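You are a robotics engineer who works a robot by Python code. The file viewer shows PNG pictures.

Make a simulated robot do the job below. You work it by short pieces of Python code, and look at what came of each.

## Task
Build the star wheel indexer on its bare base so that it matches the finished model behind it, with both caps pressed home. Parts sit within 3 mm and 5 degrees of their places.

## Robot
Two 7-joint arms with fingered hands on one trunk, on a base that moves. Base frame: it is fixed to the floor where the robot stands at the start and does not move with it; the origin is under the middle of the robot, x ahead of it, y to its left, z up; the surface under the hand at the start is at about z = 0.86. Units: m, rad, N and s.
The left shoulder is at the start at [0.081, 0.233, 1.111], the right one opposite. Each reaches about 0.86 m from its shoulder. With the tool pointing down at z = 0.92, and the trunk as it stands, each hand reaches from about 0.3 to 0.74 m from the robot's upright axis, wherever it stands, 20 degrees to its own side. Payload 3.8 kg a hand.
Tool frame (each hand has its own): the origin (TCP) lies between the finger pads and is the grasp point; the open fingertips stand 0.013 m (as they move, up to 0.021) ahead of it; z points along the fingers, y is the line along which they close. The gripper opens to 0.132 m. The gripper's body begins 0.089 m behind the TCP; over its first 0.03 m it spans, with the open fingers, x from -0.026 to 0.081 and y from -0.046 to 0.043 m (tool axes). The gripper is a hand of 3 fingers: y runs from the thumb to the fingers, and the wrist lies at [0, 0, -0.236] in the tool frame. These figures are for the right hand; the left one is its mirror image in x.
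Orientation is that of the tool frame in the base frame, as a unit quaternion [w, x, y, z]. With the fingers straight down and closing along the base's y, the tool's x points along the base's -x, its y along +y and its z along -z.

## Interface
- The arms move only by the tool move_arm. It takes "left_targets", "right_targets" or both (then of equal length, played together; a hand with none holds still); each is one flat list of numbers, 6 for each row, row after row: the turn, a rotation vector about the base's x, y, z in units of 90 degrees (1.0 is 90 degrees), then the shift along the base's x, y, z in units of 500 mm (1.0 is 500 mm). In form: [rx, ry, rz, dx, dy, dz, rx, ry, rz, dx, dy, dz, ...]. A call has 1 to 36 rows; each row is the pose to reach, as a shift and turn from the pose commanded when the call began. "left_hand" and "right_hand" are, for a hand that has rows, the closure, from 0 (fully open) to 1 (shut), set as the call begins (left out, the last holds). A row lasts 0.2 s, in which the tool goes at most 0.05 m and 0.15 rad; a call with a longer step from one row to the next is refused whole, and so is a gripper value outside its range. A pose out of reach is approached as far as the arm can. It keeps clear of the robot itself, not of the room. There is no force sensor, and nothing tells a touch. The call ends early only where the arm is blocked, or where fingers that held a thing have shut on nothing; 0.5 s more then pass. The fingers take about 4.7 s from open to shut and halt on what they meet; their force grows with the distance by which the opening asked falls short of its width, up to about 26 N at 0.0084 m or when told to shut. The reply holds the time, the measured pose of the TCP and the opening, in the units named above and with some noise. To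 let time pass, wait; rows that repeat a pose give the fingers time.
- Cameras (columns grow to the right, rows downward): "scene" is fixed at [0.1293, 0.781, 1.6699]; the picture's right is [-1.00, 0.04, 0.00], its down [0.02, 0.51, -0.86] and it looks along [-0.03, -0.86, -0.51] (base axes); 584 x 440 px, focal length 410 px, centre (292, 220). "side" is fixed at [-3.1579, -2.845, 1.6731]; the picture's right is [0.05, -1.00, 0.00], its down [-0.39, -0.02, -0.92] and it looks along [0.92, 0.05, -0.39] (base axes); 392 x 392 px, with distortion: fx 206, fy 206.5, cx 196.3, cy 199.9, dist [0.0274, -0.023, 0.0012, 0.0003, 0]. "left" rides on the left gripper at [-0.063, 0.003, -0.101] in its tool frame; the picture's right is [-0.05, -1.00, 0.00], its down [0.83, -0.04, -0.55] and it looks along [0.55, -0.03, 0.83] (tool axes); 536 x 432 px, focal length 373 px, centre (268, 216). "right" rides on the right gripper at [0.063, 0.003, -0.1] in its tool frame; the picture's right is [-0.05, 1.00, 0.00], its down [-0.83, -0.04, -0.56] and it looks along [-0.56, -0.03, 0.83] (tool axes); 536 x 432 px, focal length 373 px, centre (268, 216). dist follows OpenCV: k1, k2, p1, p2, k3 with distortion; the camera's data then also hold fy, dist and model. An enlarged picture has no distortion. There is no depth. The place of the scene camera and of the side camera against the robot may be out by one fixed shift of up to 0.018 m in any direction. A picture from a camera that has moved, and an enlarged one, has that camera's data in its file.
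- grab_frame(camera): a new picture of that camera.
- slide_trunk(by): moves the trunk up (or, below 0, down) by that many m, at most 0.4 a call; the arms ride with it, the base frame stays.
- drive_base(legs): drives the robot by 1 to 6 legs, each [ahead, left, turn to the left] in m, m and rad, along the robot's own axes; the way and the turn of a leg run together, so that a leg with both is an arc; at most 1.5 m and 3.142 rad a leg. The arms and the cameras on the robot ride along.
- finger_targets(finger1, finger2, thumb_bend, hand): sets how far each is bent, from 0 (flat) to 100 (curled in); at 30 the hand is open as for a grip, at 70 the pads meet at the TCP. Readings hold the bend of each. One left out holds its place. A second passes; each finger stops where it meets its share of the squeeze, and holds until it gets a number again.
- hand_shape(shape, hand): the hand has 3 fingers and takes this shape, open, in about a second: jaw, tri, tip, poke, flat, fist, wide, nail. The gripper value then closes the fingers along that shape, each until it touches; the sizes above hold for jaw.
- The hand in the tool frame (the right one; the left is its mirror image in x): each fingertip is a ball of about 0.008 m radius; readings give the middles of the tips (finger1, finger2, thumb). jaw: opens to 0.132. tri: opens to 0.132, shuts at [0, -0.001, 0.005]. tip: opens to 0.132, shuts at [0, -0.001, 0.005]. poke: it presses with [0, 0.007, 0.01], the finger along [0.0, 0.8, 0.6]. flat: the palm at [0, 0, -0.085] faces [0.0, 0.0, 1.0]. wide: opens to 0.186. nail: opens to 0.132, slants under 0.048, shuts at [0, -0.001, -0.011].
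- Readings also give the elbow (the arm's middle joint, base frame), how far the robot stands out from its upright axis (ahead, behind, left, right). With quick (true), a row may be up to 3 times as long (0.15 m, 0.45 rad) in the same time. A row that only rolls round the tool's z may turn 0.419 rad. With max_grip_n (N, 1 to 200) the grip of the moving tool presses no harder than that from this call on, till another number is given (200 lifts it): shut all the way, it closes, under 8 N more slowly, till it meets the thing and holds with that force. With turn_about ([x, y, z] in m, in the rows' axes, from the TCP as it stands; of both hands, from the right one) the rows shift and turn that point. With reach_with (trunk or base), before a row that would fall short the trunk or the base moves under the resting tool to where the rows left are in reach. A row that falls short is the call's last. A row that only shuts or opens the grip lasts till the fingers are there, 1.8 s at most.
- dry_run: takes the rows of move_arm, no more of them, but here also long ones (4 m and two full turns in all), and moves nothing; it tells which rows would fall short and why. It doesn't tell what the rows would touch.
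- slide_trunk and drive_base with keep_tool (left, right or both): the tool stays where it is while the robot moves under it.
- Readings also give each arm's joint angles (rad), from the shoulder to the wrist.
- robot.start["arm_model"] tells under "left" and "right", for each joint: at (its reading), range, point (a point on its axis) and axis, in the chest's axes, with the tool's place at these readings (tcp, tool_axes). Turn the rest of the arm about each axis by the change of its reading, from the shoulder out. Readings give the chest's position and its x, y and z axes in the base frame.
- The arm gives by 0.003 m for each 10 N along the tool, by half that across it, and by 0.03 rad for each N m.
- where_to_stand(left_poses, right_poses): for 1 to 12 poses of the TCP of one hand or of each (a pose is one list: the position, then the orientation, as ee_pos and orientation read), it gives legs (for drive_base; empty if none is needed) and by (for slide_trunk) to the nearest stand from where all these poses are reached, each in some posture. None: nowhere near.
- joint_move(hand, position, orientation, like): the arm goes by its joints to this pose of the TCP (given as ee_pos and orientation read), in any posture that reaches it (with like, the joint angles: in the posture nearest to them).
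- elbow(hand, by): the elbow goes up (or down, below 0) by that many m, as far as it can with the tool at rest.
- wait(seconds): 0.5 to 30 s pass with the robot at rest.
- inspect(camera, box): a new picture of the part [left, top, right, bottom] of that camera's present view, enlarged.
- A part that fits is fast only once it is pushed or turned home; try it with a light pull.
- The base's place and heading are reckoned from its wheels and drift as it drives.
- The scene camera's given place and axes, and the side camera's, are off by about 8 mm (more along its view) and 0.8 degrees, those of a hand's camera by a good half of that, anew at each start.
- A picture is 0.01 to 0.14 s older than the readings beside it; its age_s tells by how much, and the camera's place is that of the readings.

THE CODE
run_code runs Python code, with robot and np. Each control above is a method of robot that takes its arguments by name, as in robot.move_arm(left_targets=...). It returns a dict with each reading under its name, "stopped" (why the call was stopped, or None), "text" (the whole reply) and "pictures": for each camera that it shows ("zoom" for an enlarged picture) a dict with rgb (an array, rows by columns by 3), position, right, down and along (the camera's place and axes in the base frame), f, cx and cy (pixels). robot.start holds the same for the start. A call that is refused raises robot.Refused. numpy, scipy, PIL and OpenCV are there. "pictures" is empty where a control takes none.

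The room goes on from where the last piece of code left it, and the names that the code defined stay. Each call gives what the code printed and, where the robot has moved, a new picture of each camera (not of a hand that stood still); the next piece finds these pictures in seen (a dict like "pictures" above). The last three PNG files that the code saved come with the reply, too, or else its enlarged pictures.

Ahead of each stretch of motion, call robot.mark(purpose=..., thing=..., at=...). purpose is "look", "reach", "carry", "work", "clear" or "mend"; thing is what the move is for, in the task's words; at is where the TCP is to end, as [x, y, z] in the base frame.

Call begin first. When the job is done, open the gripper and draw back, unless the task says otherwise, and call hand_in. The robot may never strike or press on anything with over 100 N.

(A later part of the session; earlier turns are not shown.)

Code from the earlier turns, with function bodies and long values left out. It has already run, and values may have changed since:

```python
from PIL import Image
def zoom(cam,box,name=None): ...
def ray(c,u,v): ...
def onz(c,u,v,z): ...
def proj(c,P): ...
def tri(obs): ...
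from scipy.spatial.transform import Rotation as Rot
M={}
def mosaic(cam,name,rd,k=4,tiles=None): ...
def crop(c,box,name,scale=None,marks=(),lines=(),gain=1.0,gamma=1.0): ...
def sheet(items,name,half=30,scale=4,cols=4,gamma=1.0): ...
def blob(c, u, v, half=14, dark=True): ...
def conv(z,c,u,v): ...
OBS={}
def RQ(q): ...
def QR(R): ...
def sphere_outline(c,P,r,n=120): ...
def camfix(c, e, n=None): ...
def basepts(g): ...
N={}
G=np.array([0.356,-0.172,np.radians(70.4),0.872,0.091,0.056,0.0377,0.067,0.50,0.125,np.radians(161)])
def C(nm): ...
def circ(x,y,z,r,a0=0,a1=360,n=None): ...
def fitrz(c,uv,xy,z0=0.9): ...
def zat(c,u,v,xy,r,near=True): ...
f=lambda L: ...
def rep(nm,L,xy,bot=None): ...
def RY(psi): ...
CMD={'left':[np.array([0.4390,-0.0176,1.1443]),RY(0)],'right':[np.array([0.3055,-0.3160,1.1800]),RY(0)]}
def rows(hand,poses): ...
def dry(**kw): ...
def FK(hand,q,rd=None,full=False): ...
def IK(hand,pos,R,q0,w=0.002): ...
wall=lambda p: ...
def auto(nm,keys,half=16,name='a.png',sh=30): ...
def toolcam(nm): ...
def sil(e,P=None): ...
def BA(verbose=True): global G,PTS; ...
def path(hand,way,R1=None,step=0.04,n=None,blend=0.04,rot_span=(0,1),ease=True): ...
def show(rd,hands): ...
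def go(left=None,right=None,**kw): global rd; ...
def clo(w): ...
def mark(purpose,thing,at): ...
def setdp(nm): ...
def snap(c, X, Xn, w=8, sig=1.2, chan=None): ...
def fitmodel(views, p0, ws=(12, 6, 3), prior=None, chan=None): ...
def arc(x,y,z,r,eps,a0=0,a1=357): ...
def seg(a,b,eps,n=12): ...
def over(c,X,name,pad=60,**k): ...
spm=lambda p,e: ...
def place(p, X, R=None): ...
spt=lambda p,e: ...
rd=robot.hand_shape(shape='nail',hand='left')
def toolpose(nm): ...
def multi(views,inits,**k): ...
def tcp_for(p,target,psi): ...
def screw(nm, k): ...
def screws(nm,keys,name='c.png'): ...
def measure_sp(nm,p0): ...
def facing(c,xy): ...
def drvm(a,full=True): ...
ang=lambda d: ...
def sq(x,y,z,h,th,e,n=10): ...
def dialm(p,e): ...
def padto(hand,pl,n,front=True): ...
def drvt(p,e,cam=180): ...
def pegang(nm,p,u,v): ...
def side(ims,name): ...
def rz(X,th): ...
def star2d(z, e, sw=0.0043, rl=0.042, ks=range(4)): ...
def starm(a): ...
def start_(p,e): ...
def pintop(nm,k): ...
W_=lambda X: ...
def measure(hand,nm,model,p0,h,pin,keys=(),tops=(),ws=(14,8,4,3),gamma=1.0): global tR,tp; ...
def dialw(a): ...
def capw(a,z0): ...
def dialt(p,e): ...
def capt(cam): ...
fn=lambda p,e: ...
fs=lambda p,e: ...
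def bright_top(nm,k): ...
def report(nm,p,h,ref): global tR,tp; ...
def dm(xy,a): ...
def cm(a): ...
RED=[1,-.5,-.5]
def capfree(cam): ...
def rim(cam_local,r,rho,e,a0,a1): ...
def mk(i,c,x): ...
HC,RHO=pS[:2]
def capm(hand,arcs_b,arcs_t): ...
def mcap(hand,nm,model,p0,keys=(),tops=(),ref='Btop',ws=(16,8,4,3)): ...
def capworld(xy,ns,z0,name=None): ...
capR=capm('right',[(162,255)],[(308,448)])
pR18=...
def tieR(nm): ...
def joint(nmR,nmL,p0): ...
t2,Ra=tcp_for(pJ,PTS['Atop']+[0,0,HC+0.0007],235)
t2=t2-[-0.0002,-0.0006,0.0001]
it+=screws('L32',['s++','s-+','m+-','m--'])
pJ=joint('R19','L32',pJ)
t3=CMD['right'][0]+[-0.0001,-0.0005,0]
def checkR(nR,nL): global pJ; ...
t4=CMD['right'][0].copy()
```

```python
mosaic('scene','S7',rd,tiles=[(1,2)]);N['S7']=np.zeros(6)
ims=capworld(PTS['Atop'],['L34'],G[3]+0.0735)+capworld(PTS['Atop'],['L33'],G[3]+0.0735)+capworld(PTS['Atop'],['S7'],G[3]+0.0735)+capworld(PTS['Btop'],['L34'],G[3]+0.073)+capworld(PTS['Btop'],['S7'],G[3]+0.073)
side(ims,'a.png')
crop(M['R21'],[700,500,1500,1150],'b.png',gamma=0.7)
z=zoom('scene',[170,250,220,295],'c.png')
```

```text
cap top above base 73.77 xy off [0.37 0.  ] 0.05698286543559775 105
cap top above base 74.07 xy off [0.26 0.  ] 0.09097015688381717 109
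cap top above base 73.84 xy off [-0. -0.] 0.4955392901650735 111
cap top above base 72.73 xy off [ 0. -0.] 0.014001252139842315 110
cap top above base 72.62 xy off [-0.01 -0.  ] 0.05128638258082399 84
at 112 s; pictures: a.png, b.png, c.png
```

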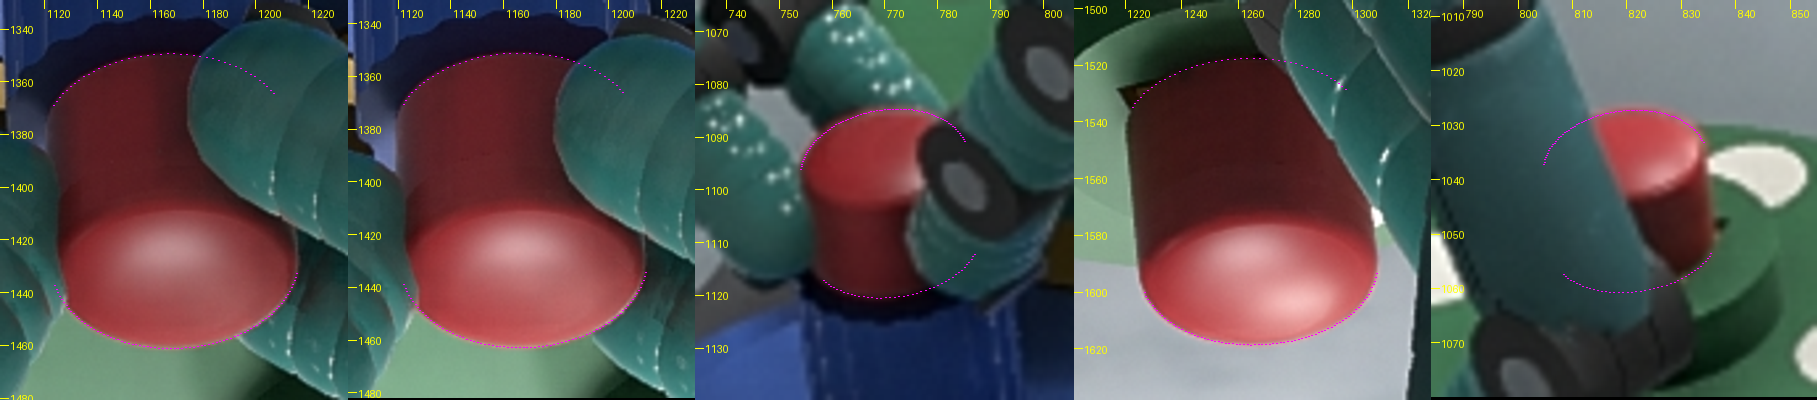

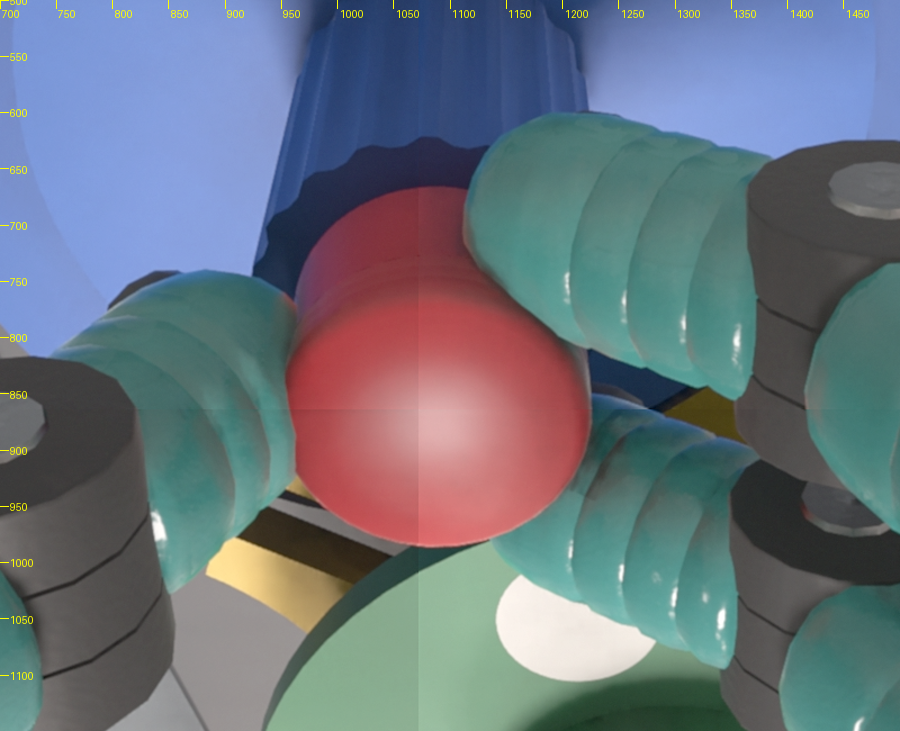

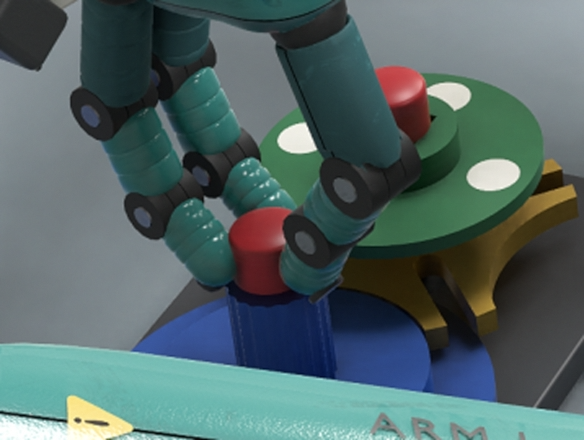

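```python
cur=CMD['right'][0].copy()
top=np.array([*PTS['Atop'][:2],G[3]+0.0738]); t5=top-Ra.apply([0.0001,0.0019,0.0007])-[0.0001,0.0,0]
print(cur,t5)
mark('mend','cap',t5)
u=cur+[0,0,0.0037]
go(right=[(u,Ra)]*5+[((u+t5)/2,Ra),(t5,Ra)],right_hand=clo(0.025))
go(right=[(t5,Ra)],right_hand=1.0,max_grip_n=26)
W=checkR('R22','L35')
```

```text
[ 0.364  -0.1355  0.9385] [ 0.3639 -0.1356  0.947 ]
t 113.8 stopped None chest [0.036, 0.0011, 1.0932] [-0.0037, 0.0006, -0.003]
right cmd [ 0.3639 -0.1356  0.947 ] ee-cmd mm [ 0.8 -1.   1.1] fk-cmd [0.8 0.4 1.4] rot mrad [-2.5 -1.   0.5]
  open 0.0258 bend [63.0, 63.0, 62.0] tips [[0.013, 0.0202, 0.0051], [-0.0114, 0.0197, 0.0048], [-0.0002, -0.022, 0.0039]] q [1.881, 1.182, -1.049, 2.265, -1.286, 1.667, -0.988]
NOTE ["right joints allow a turn about the tool's z of: [4.014, -2.094]"]
t 115.2 stopped None chest [0.0359, 0.0011, 1.0932] [-0.0037, 0.0006, -0.003]
right cmd [ 0.3639 -0.1356  0.947 ] ee-cmd mm [0.2 0.3 0.5] fk-cmd [-0.1  0.9  1.1] rot mrad [-3.5  0.8 -1.2]
  open 0.0135 bend [67.0, 68.0, 66.0] tips [[0.0116, 0.0138, 0.0054], [-0.0118, 0.0116, 0.0037], [0.0004, -0.0144, 0.0034]] q [1.881, 1.18, -1.049, 2.267, -1.286, 1.667, -0.986]
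NOTE ["right joints allow a turn about the tool's z of: [4.014, -2.094]"]
capB off [-0.0002 -0.0005] 0.39482588587609485 116
joint [ 0.0016  0.0004 -0.0116 -0.2822  0.5683] 0.2815323935911356 47
=> top [-0.0003  0.0014  0.0197] bot [0.0076 0.0061 0.0066] yaw 59.146345370364514 tool [-0.0002 -0.0005  0.0003]
at 115 s; pictures: scene, right, side, c.png, b.png
```

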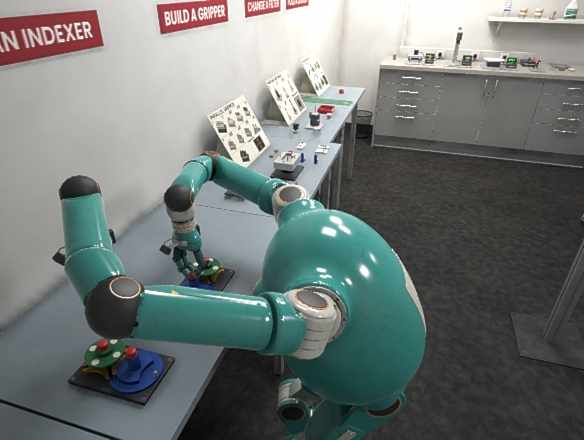

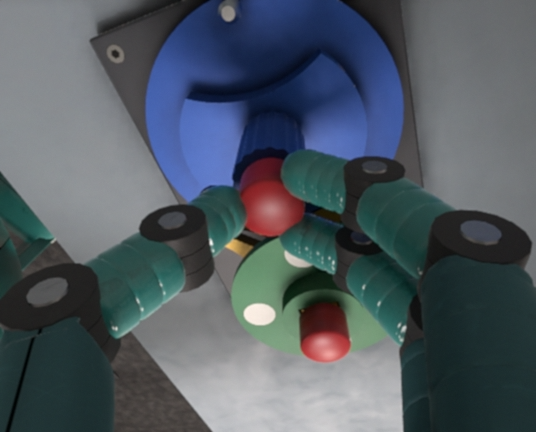

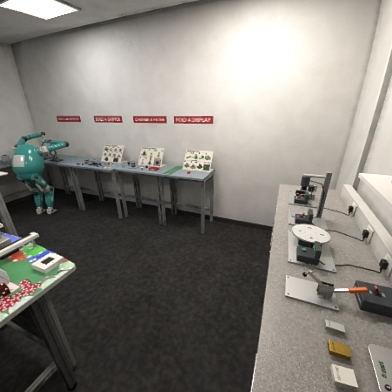

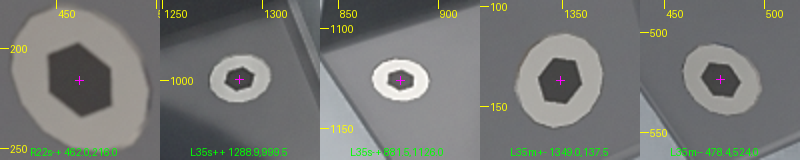

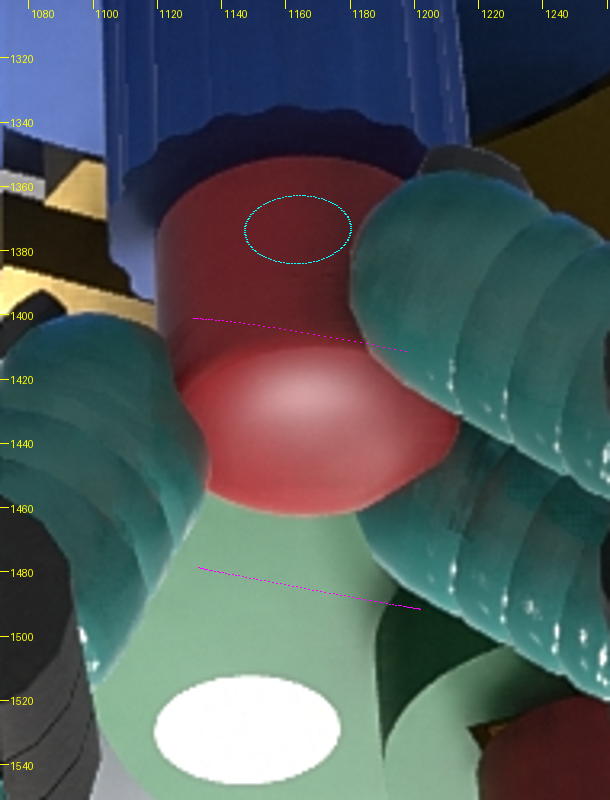

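```python
_=capworld(PTS['Atop'],['L35'],G[3]+0.0735)
mark('work','cap',t5+[0,0,-0.0085])
go(right=[(t5+[0,0,dz],Ra) for dz in (-0.0015,-0.0035,-0.0055,-0.007,-0.0085)])
def checkR(nR,nL):
    mosaic('right',nR,rd);setdp(nR);it=tieR(nR)
    mosaic('left',nL,rd,tiles=[(1,2),(2,2),(1,3),(2,3),(2,0),(0,1)]);setdp(nL);it+=screws(nL,['s++','s-+','m+-','m--']);BA(False)
    mosaic('scene','Sx',rd,tiles=[(1,2)]);N['Sx']=np.zeros(6)
    side(capworld(PTS['Atop'],[nL],G[3]+0.0733)+capworld(PTS['Atop'],['Sx'],G[3]+0.0733),'a.png')
    print('tool',toolpose(nR)[0]-CMD['right'][0])
checkR('R23','L36')
```

```text
cap top above base 73.9 xy off [ 0.01 -0.  ] 0.11352109391973214 107
t 116.4 stopped None chest [0.0351, -0.0004, 1.0917] [-0.0037, 0.0006, -0.003]
right cmd [ 0.3639 -0.1356  0.9385] ee-cmd mm [-1.  -1.   7.2] fk-cmd [-0.5 -1.1  6.1] rot mrad [-1.6 -7.2 -1.3]
  open 0.0141 bend [67.0, 68.0, 66.0] tips [[0.0118, 0.0142, 0.0033], [-0.0118, 0.0116, 0.0037], [0.0004, -0.0144, 0.0034]] q [1.874, 1.182, -1.049, 2.272, -1.295, 1.663, -0.984]
NOTE ["right joints allow a turn about the tool's z of: [4.014, -2.094]"]
capB off [0.0011 0.002 ] 1.0680099063118313 25
cap top above base 73.94 xy off [0.3 0. ] 0.06484249575115321 105
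cap top above base 73.78 xy off [-0.01 -0.  ] 0.2707495648720175 99
tool [-0.0009 -0.0003  0.0059]
at 116 s; pictures: scene, side, a.png
```

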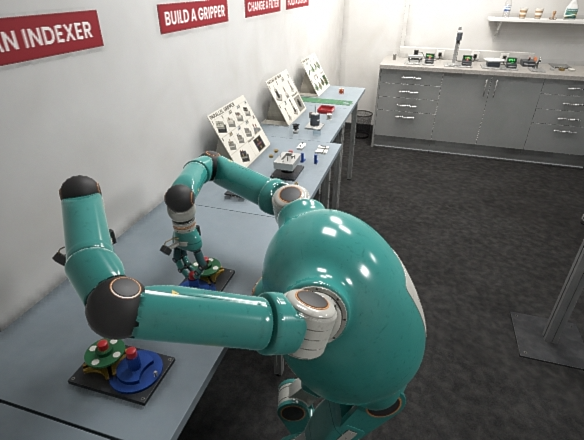

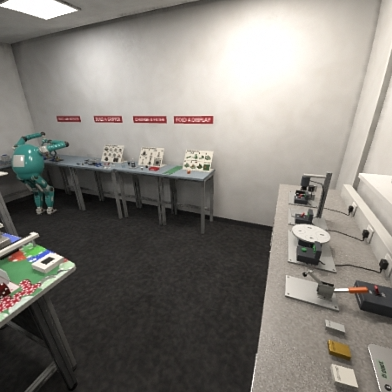

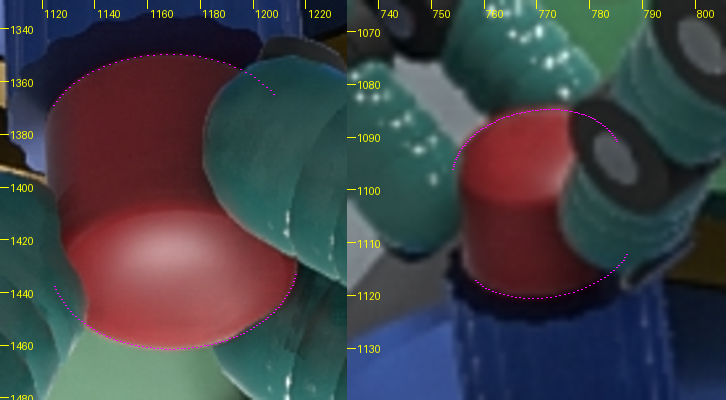

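```python
if ('R23','Btop') in OBS: del OBS['R23','Btop']
t6=CMD['right'][0].copy()
mark('work','cap',t6+[0,0,0.0108])
go(right=[(t6+[0,0,dz],Ra) for dz in (0.003,0.006,0.008,0.0095,0.0108)],right_hand=1.0,max_grip_n=10)
checkR('R24','L37')
```

```text
t 117.7 stopped None chest [0.0367, -0.0001, 1.0927] [-0.0037, 0.0006, -0.003]
right cmd [ 0.3639 -0.1356  0.9493] ee-cmd mm [-0.1 -0.6 -1.1] fk-cmd [ 0.3 -0.4 -1.2] rot mrad [-3.5  0.8 -1.2]
  open 0.0132 bend [66.0, 67.0, 66.0] tips [[0.0122, 0.0152, 0.005], [-0.0116, 0.0132, 0.0052], [0.0006, -0.0139, 0.0042]] q [1.88, 1.178, -1.045, 2.267, -1.285, 1.672, -0.984]
NOTE ["right joints allow a turn about the tool's z of: [4.014, -2.094]"]
capB off [-0.0002 -0.0011] 0.5737832920546185 115
cap top above base 74.02 xy off [0.16 0.  ] 0.42613424522164534 121
cap top above base 73.99 xy off [-0.01 -0.  ] 0.4676234300160562 107
tool [-0.     -0.0005 -0.0012]
at 118 s; pictures: scene, side, a.png
```

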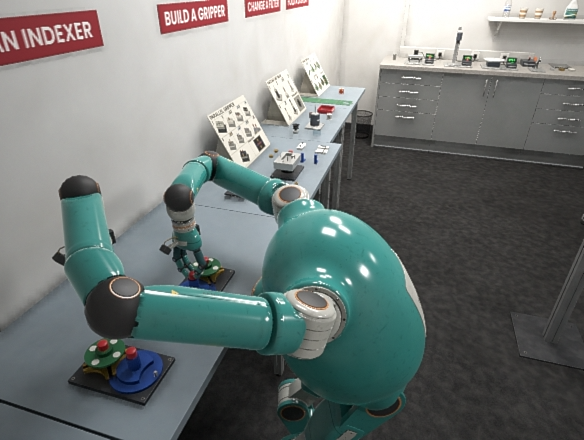

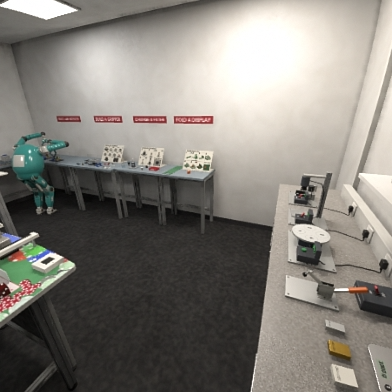

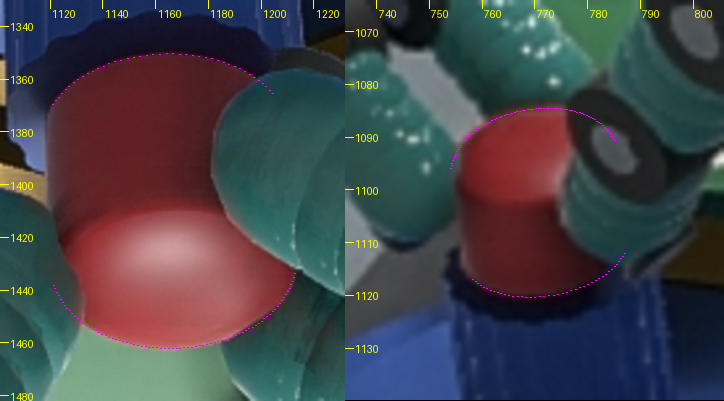

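```python
def cap5(ns,xy,z0,show=False):
    p=np.array([xy[0],xy[1],z0,0,0])
    def mk(c,mask=None):
        a=facing(c,xy)
        def fn(p,e):
            Q=Rot.from_rotvec([p[3],p[4],0]);cl=Q.inv().apply(c['position']-p[:3])
            X=Q.apply(np.vstack([circ(0,0,-HC,0.011,a-80+.1*e,a+80+.1*e,n=80),rim(cl,0.011,RHO,e,a+95,a+265)]))+p[:3]
            return X if mask is None else X[mask]
        return fn
    vs=[]
    for n_ in ns:
        c=C(n_);X=mk(c)(p,0);uv=proj(c,X);m=uv.mean(0);ok=np.ones(len(X),bool)
        for k in (0.93,1.0,1.07):
            q=(m+(uv-m)*k).astype(int);col=c['rgb'][q[:,1],q[:,0]].astype(float)
            ok&=~((col[:,1]>col[:,0]*1.15)&(col[:,2]>col[:,1]*0.83)&(col[:,2]<col[:,1]*1.25))
        vs.append((c,mk(c,ok)))
    p,e,n=fitmodel(vs,p,ws=(8,4,2,2),chan=RED)
    print(ns,'top off',np.round(1000*(p[:2]-xy[:2]),2),'h',round(1000*(p[2]-G[3]),2),'tilt deg',np.round(np.degrees(p[3:]),2),round(e,2),n)
    return [over(c,fn(p,0),None,pad=30,scale=450/(np.ptp(proj(c,fn(p,0)),axis=0).max()+60),gamma=0.7) for c,fn in vs]
A_=PTS['Atop'];B_=PTS['Btop']
for ns in (['R20','L33'],['R21','L34','S7'],['R22','L35'],['R23','L36'],['R24','L37','Sx']): ims=cap5(ns,A_,G[3]+0.0738)
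side(ims,'a.png')
for ns in (['R20','L33','S6'],['R18','L30','S6']): ims=cap5(ns,B_,G[3]+0.0728)
def dw(a): return lambda p,e:np.vstack([arc(p[0],p[1],p[2]+0.0078,0.0592,e,a-80,a+80),arc(p[0],p[1],p[2],0.0592,e,a-60,a+60)])
print('driver',fitmodel([(C(n_),dw(facing(C(n_),A_))) for n_ in ('L30','L37')],[*A_[:2],G[3]],ws=(5,3,2))[0]-[*A_[:2],G[3]])
```

```text
['R20', 'L33'] top off [0.06 0.27] h 74.14 tilt deg [-0.62 -0.53] 0.03 181
['R21', 'L34', 'S7'] top off [0.15 0.28] h 73.81 tilt deg [-0.87 -0.48] 0.03 250
['R22', 'L35'] top off [0.26 0.11] h 74.03 tilt deg [-0.15  0.95] 0.02 150
['R23', 'L36'] top off [1.28 0.66] h 74.75 tilt deg [2.09 2.13] 0.12 119
['R24', 'L37', 'Sx'] top off [0.19 0.16] h 74.09 tilt deg [-0.15  0.17] 0.05 297
['R20', 'L33', 'S6'] top off [-0.01  0.12] h 72.77 tilt deg [-0.98  0.13] 0.04 437
['R18', 'L30', 'S6'] top off [0.03 0.2 ] h 72.79 tilt deg [-1.19  0.25] 0.01 457
driver [-0.0006 -0.0002 -0.0008]
at 118 s; pictures: a.png
```

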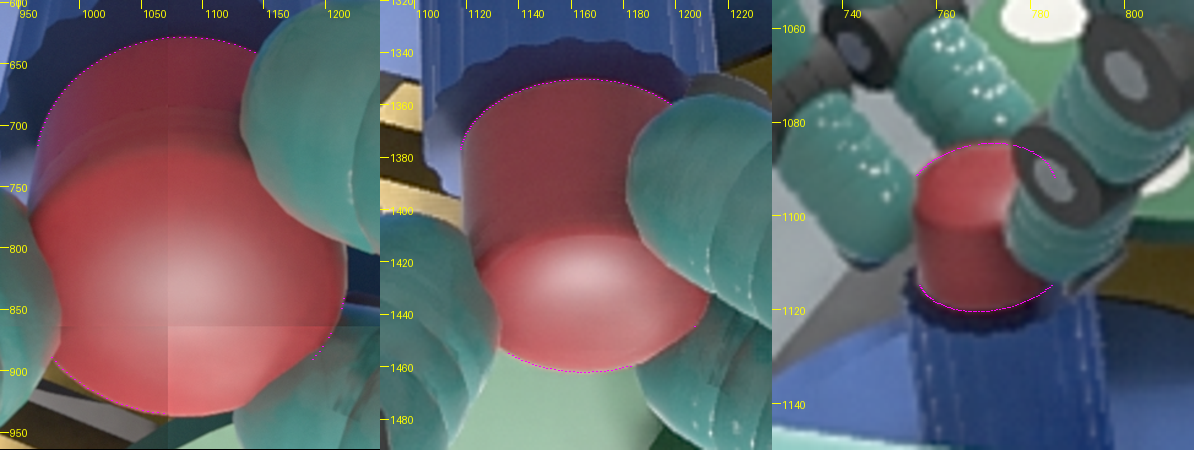

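```python
t7=CMD['right'][0].copy()
mark('work','cap',t7+[0,0,0.002])
go(right=[(t7+[0,0,dz],Ra) for dz in (0.001,0.002)])
checkR('R25','L38')
```

```text
t 118.3 stopped None chest [0.0367, -0.0003, 1.0927] [-0.0037, 0.0006, -0.003]
right cmd [ 0.3639 -0.1356  0.9513] ee-cmd mm [ 0.2  0.1 -0.7] fk-cmd [ 0.4 -0.4 -1.8] rot mrad [-4.4  2.6  0.6]
  open 0.0127 bend [66.0, 67.0, 66.0] tips [[0.0121, 0.0142, 0.0067], [-0.0116, 0.0132, 0.0052], [-0.0004, -0.0148, 0.0033]] q [1.883, 1.176, -1.044, 2.262, -1.279, 1.676, -0.984]
NOTE ["right joints allow a turn about the tool's z of: [4.014, -2.094]"]
capB off [-0.0003 -0.0017] 0.3246918408868148 90
cap top above base 73.93 xy off [ 0.01 -0.  ] 0.49072354310571364 120
cap top above base 73.93 xy off [-0.01 -0.  ] 0.49659563662826745 109
tool [ 0.0002 -0.0005 -0.002 ]
at 118 s; pictures: scene, side, a.png
```

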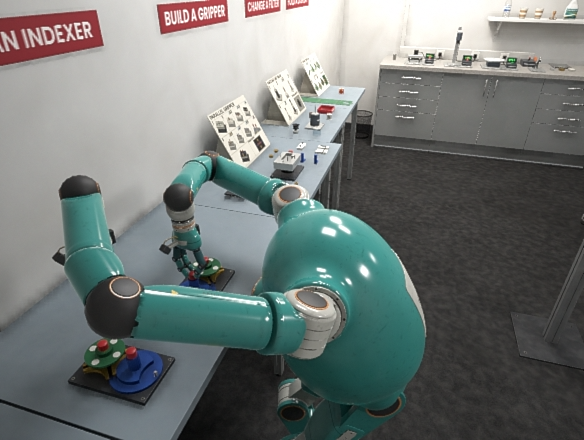

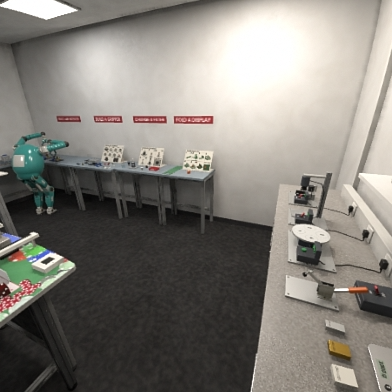

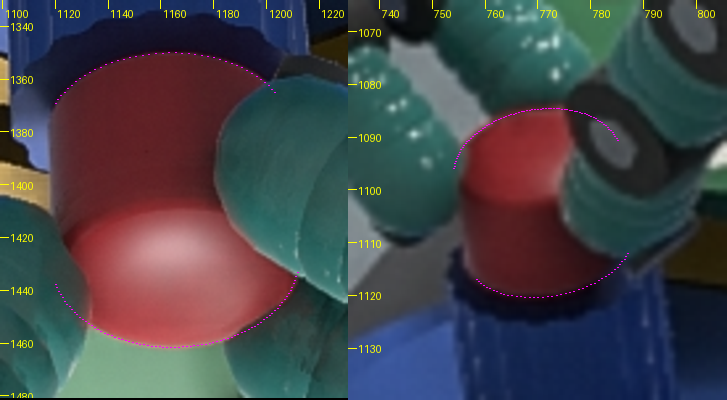

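```python
cur,Rc=CMD['right']; hr=np.array([0.43,-0.33,1.09])
pr=path('right',[[*cur[:2],1.03],hr],RY(225),blend=0.04,rot_span=(0.2,1),n=16)
pl=[tuple(CMD['left'])]*len(pr)
t=dry(left=pl,right=pr);print(len(pr),t)
if t.startswith('every'):
    mark('clear','cap',hr); go(right=[(cur,Rc)],right_hand=clo(0.036))
    if rd['right_opening']>0.028: go(left=pl,right=pr,left_hand=0.0,right_hand=0.0)
```

```text
16 every row is in reach
left fingertips at the last pose, as now bent (base frame): [[0.496, 0.09, 1.071], [0.479, 0.073, 1.071], [0.532, 0.037, 1.073]]
right fingertips at the last pose, as now bent (base frame): [[0.448, -0.332, 1.085], [0.431, -0.348, 1.085], [0.419, -0.32, 1.086]]
t 119.7 stopped None chest [0.0367, 0.0, 1.0927] [-0.0037, 0.0006, -0.003]
right cmd [ 0.3639 -0.1356  0.9513] ee-cmd mm [ 0.1  0.9 -0.6] fk-cmd [1.4 0.4 0.3] rot mrad [-3.5  0.8  0.5]
  open 0.0346 bend [59.0, 59.0, 60.0] tips [[0.0122, 0.026, 0.0055], [-0.0122, 0.026, 0.0041], [-0.0001, -0.0267, 0.0034]] q [1.887, 1.176, -1.042, 2.258, -1.276, 1.677, -0.986]
NOTE ["right joints allow a turn about the tool's z of: [4.014, -2.094]"]
t 123.2 stopped None chest [0.0355, -0.0005, 1.0951] [-0.0037, 0.0006, -0.003]
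left cmd [0.51 0.06 1.06] ee-cmd mm [ 1.1 -0.6  1. ] fk-cmd [ 0.4 -0.8  2.3] rot mrad [1.8 0.8 0.5]
  open 0.1314 bend [30.0, 30.0, 30.0] tips [[-0.0118, 0.0735, 0.0055], [0.012, 0.074, 0.0048], [0.0002, -0.075, 0.0041]] q [2.295, 0.86, -1.312, 1.471, -1.208, 1.759, 0.375]
right cmd [ 0.43 -0.33  1.09] ee-cmd mm [-1.3 -0.4 -0.2] fk-cmd [-1.3 -1.   1.1] rot mrad [ 4.5 -0.3  0.5]
  open 0.1316 bend [30.0, 30.0, 30.0] tips [[0.0124, 0.0739, 0.0046], [-0.0126, 0.0743, 0.0048], [0.0005, -0.0743, 0.0036]] q [1.937, 1.597, -0.888, 1.834, -1.164, 1.995, -1.527]
NOTE ["left joints allow a turn about the tool's z of: [3.316, -3.142]", "right joints allow a turn about the tool's z of: [4.538, -1.396]"]
at 123 s; pictures: scene, right, left, side
```

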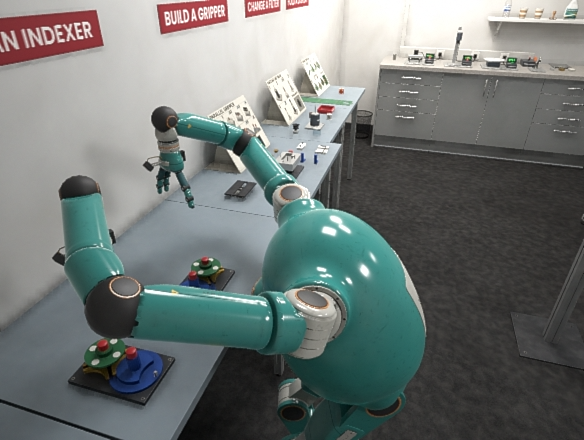

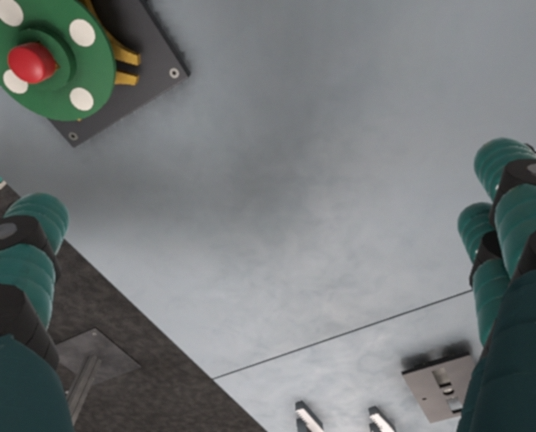

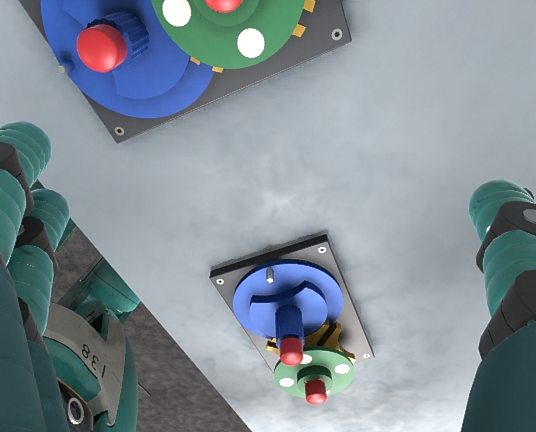

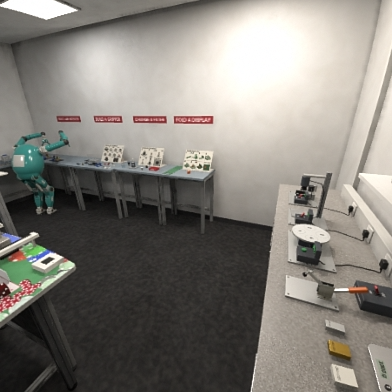

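```python
mosaic('left','L40',rd);setdp('L40');mosaic('scene','S9',rd,tiles=[(1,2),(0,3),(1,3)]);N['S9']=np.zeros(6);mosaic('right','R30',rd,tiles=[(0,0),(1,0),(0,1),(1,1)]);setdp('R30')
it=screws('L40',['s++','s+-','s-+','m+-','m--'])+screws('R30',['s+-','s--'])+screws('S9',['s--','m++','m-+','m--']);BA(False)
print('shift of base and model in scene px',[np.round(np.array(OBS['S9',k])-OBS['S0',k],1) for k in ('s--','m++','m-+','m--') if ('S9',k) in OBS])
A_=PTS['Atop'];B_=PTS['Btop'];TH=np.degrees(G[2])-45
um=np.array([np.cos(G[10]),np.sin(G[10])]); mD=G[8:10]+G[6]*um; mS=G[8:10]-G[6]*um
_=cap5(['L40','S9'],A_,G[3]+0.0738);_=cap5(['L40','S9','R30'],B_,G[3]+0.0728);_=cap5(['L40','S9'],mD,G[3]+0.073)
print('peg angle',ang(onz(C('L40'),*blob(M['L40'],270*4,279*4,half=18,dark=False),G[3]+0.0207)[:2]-A_[:2])-np.degrees(G[2]))
for nm,xy in (('built',A_),('model',mD)):
    a=facing(C('L40'),xy);r=(-80,80) if nm=='built' else (100,200)
    print(nm,'driver disc top',fitmodel([(C('L40'),lambda p,e:arc(xy[0],xy[1],p[0],0.0592,e,a+r[0],a+r[1]))],[G[3]+0.0078],ws=(5,3,2))[0]-G[3])
print('dial hub top',fitmodel([(C(n_),dm(B_[:2],facing(C(n_),B_))) for n_ in ('L40','S9','R30')],[G[3]+0.056],ws=(5,3,2))[0]-G[3])
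def dots(xy): return lambda p,e:np.vstack([arc(xy[0]+p[1]*np.cos(p[0]+k*np.pi/2),xy[1]+p[1]*np.sin(p[0]+k*np.pi/2),G[3]+0.0453,p[2],e) for k in range(4)])
print('dots built',np.degrees(fitmodel([(C(n_),dots(B_)) for n_ in ('S9','R30')],[G[2],0.031,0.008],ws=(8,5,3,2))[0][0]-G[2]),'model',np.degrees(fitmodel([(C(n_),dots(mS)) for n_ in ('S9','L13')],[G[10],0.031,0.008],ws=(8,5,3,2))[0][0]-G[10]))
SX=rz(star2d(G[3]+0.0186,0,0.0045,0.0419),np.radians(TH))+[B_[0],B_[1],0]
crop(C('R30'),[0,0,800,620],'b.png',lines=[proj(C('R30'),SX)],gamma=0.8)
Image.fromarray(zoom('left',[190,222,410,412])['rgb'][::-1,::-1]).resize((1072,864),Image.BICUBIC).save('a.png')
side([crop(M['S9'],[700,990,960,1180],None,scale=3,gamma=0.8),crop(M['S9'],[260,1330,720,1640],None,scale=1.84,gamma=0.8)],'c.png')
```

```text
shift of base and model in scene px [array([0. , 0.1]), array([0., 0.]), array([0., 0.]), array([0.1, 0.1])]
['L40', 'S9'] top off [ 0.07 -0.04] h 73.76 tilt deg [-1.39  0.41] 0.0 327
['L40', 'S9', 'R30'] top off [-0.15  0.  ] h 72.69 tilt deg [-0.71 -0.9 ] 0.09 463
['L40', 'S9'] top off [-0.19  0.02] h 72.7 tilt deg [-0.47 -1.56] 0.01 322
peg angle -0.33898288514069463
built driver disc top [0.0076]
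model driver disc top [0.0075]
dial hub top [0.056]
dots built 0.45807822450846464 model -0.010591741184626611
at 123 s; pictures: b.png, a.png, c.png
```

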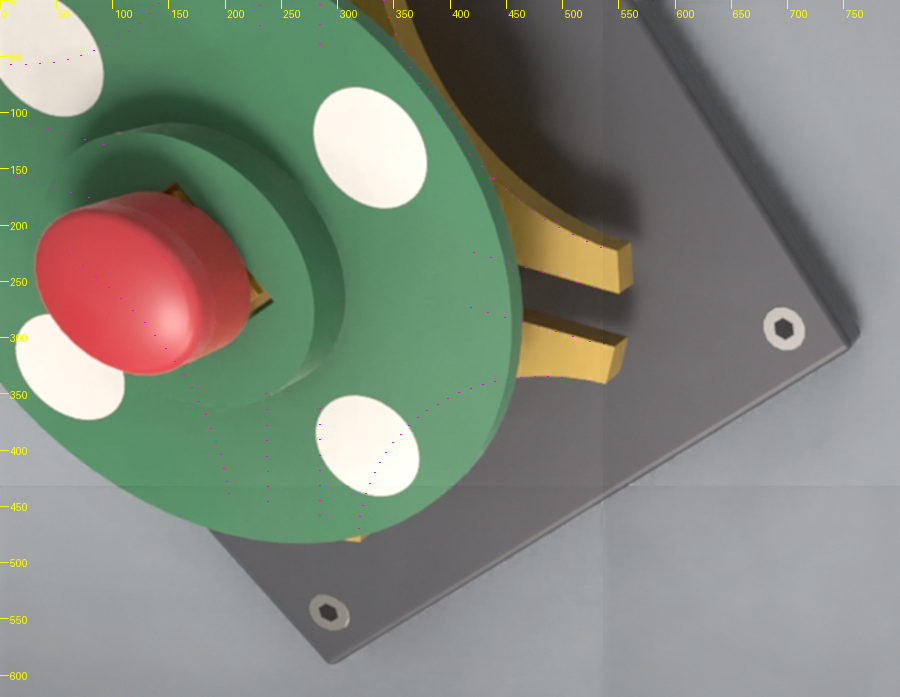

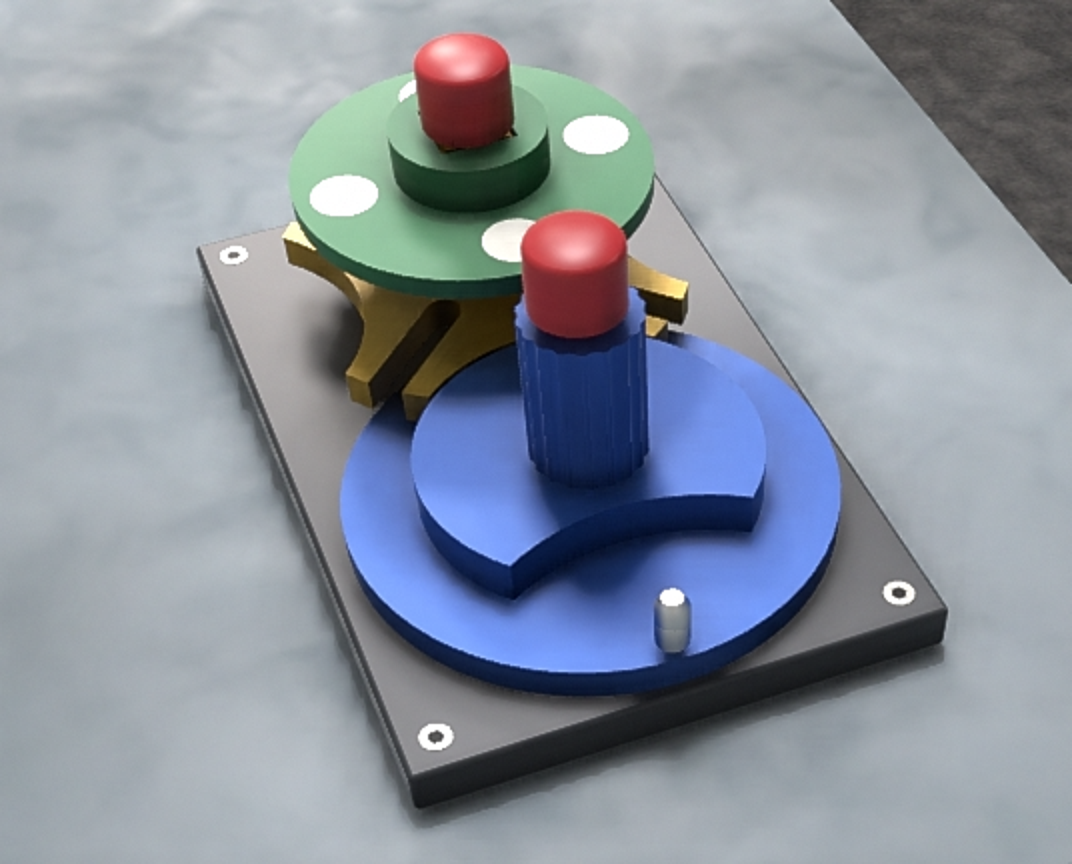

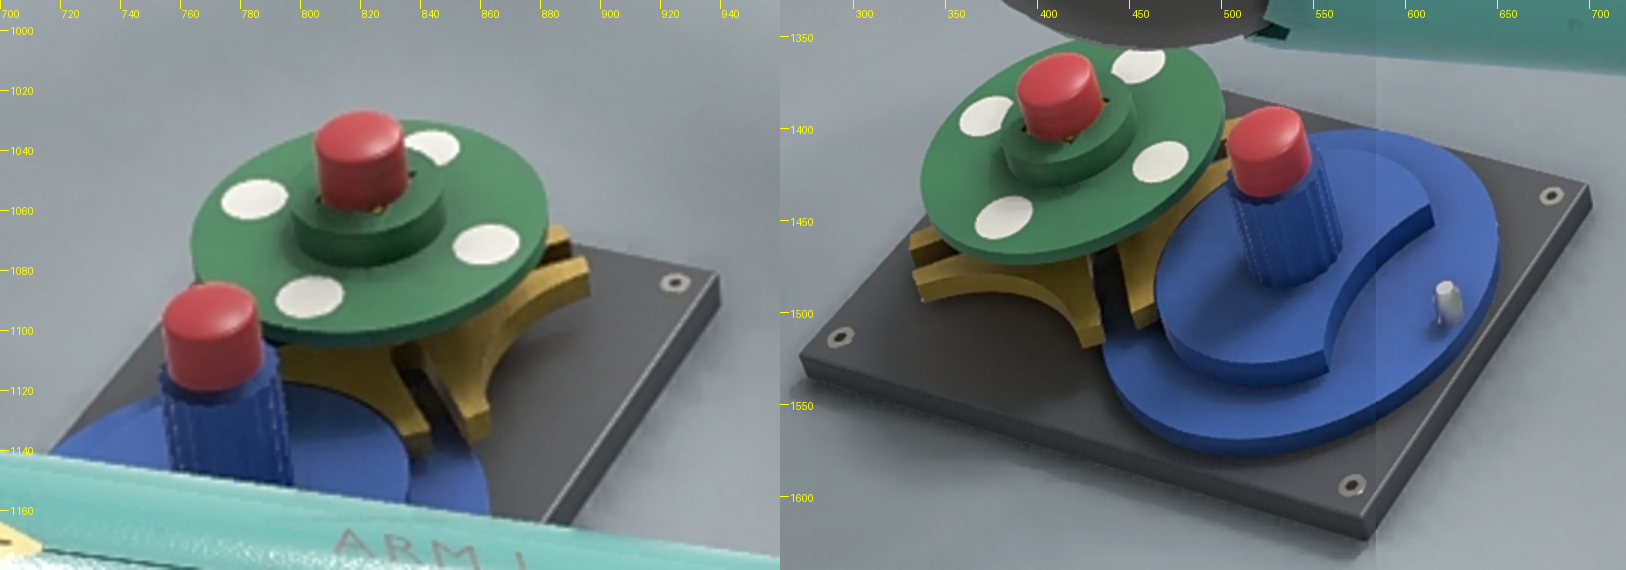

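Request:
hand_in()

```text
Handed in.
```

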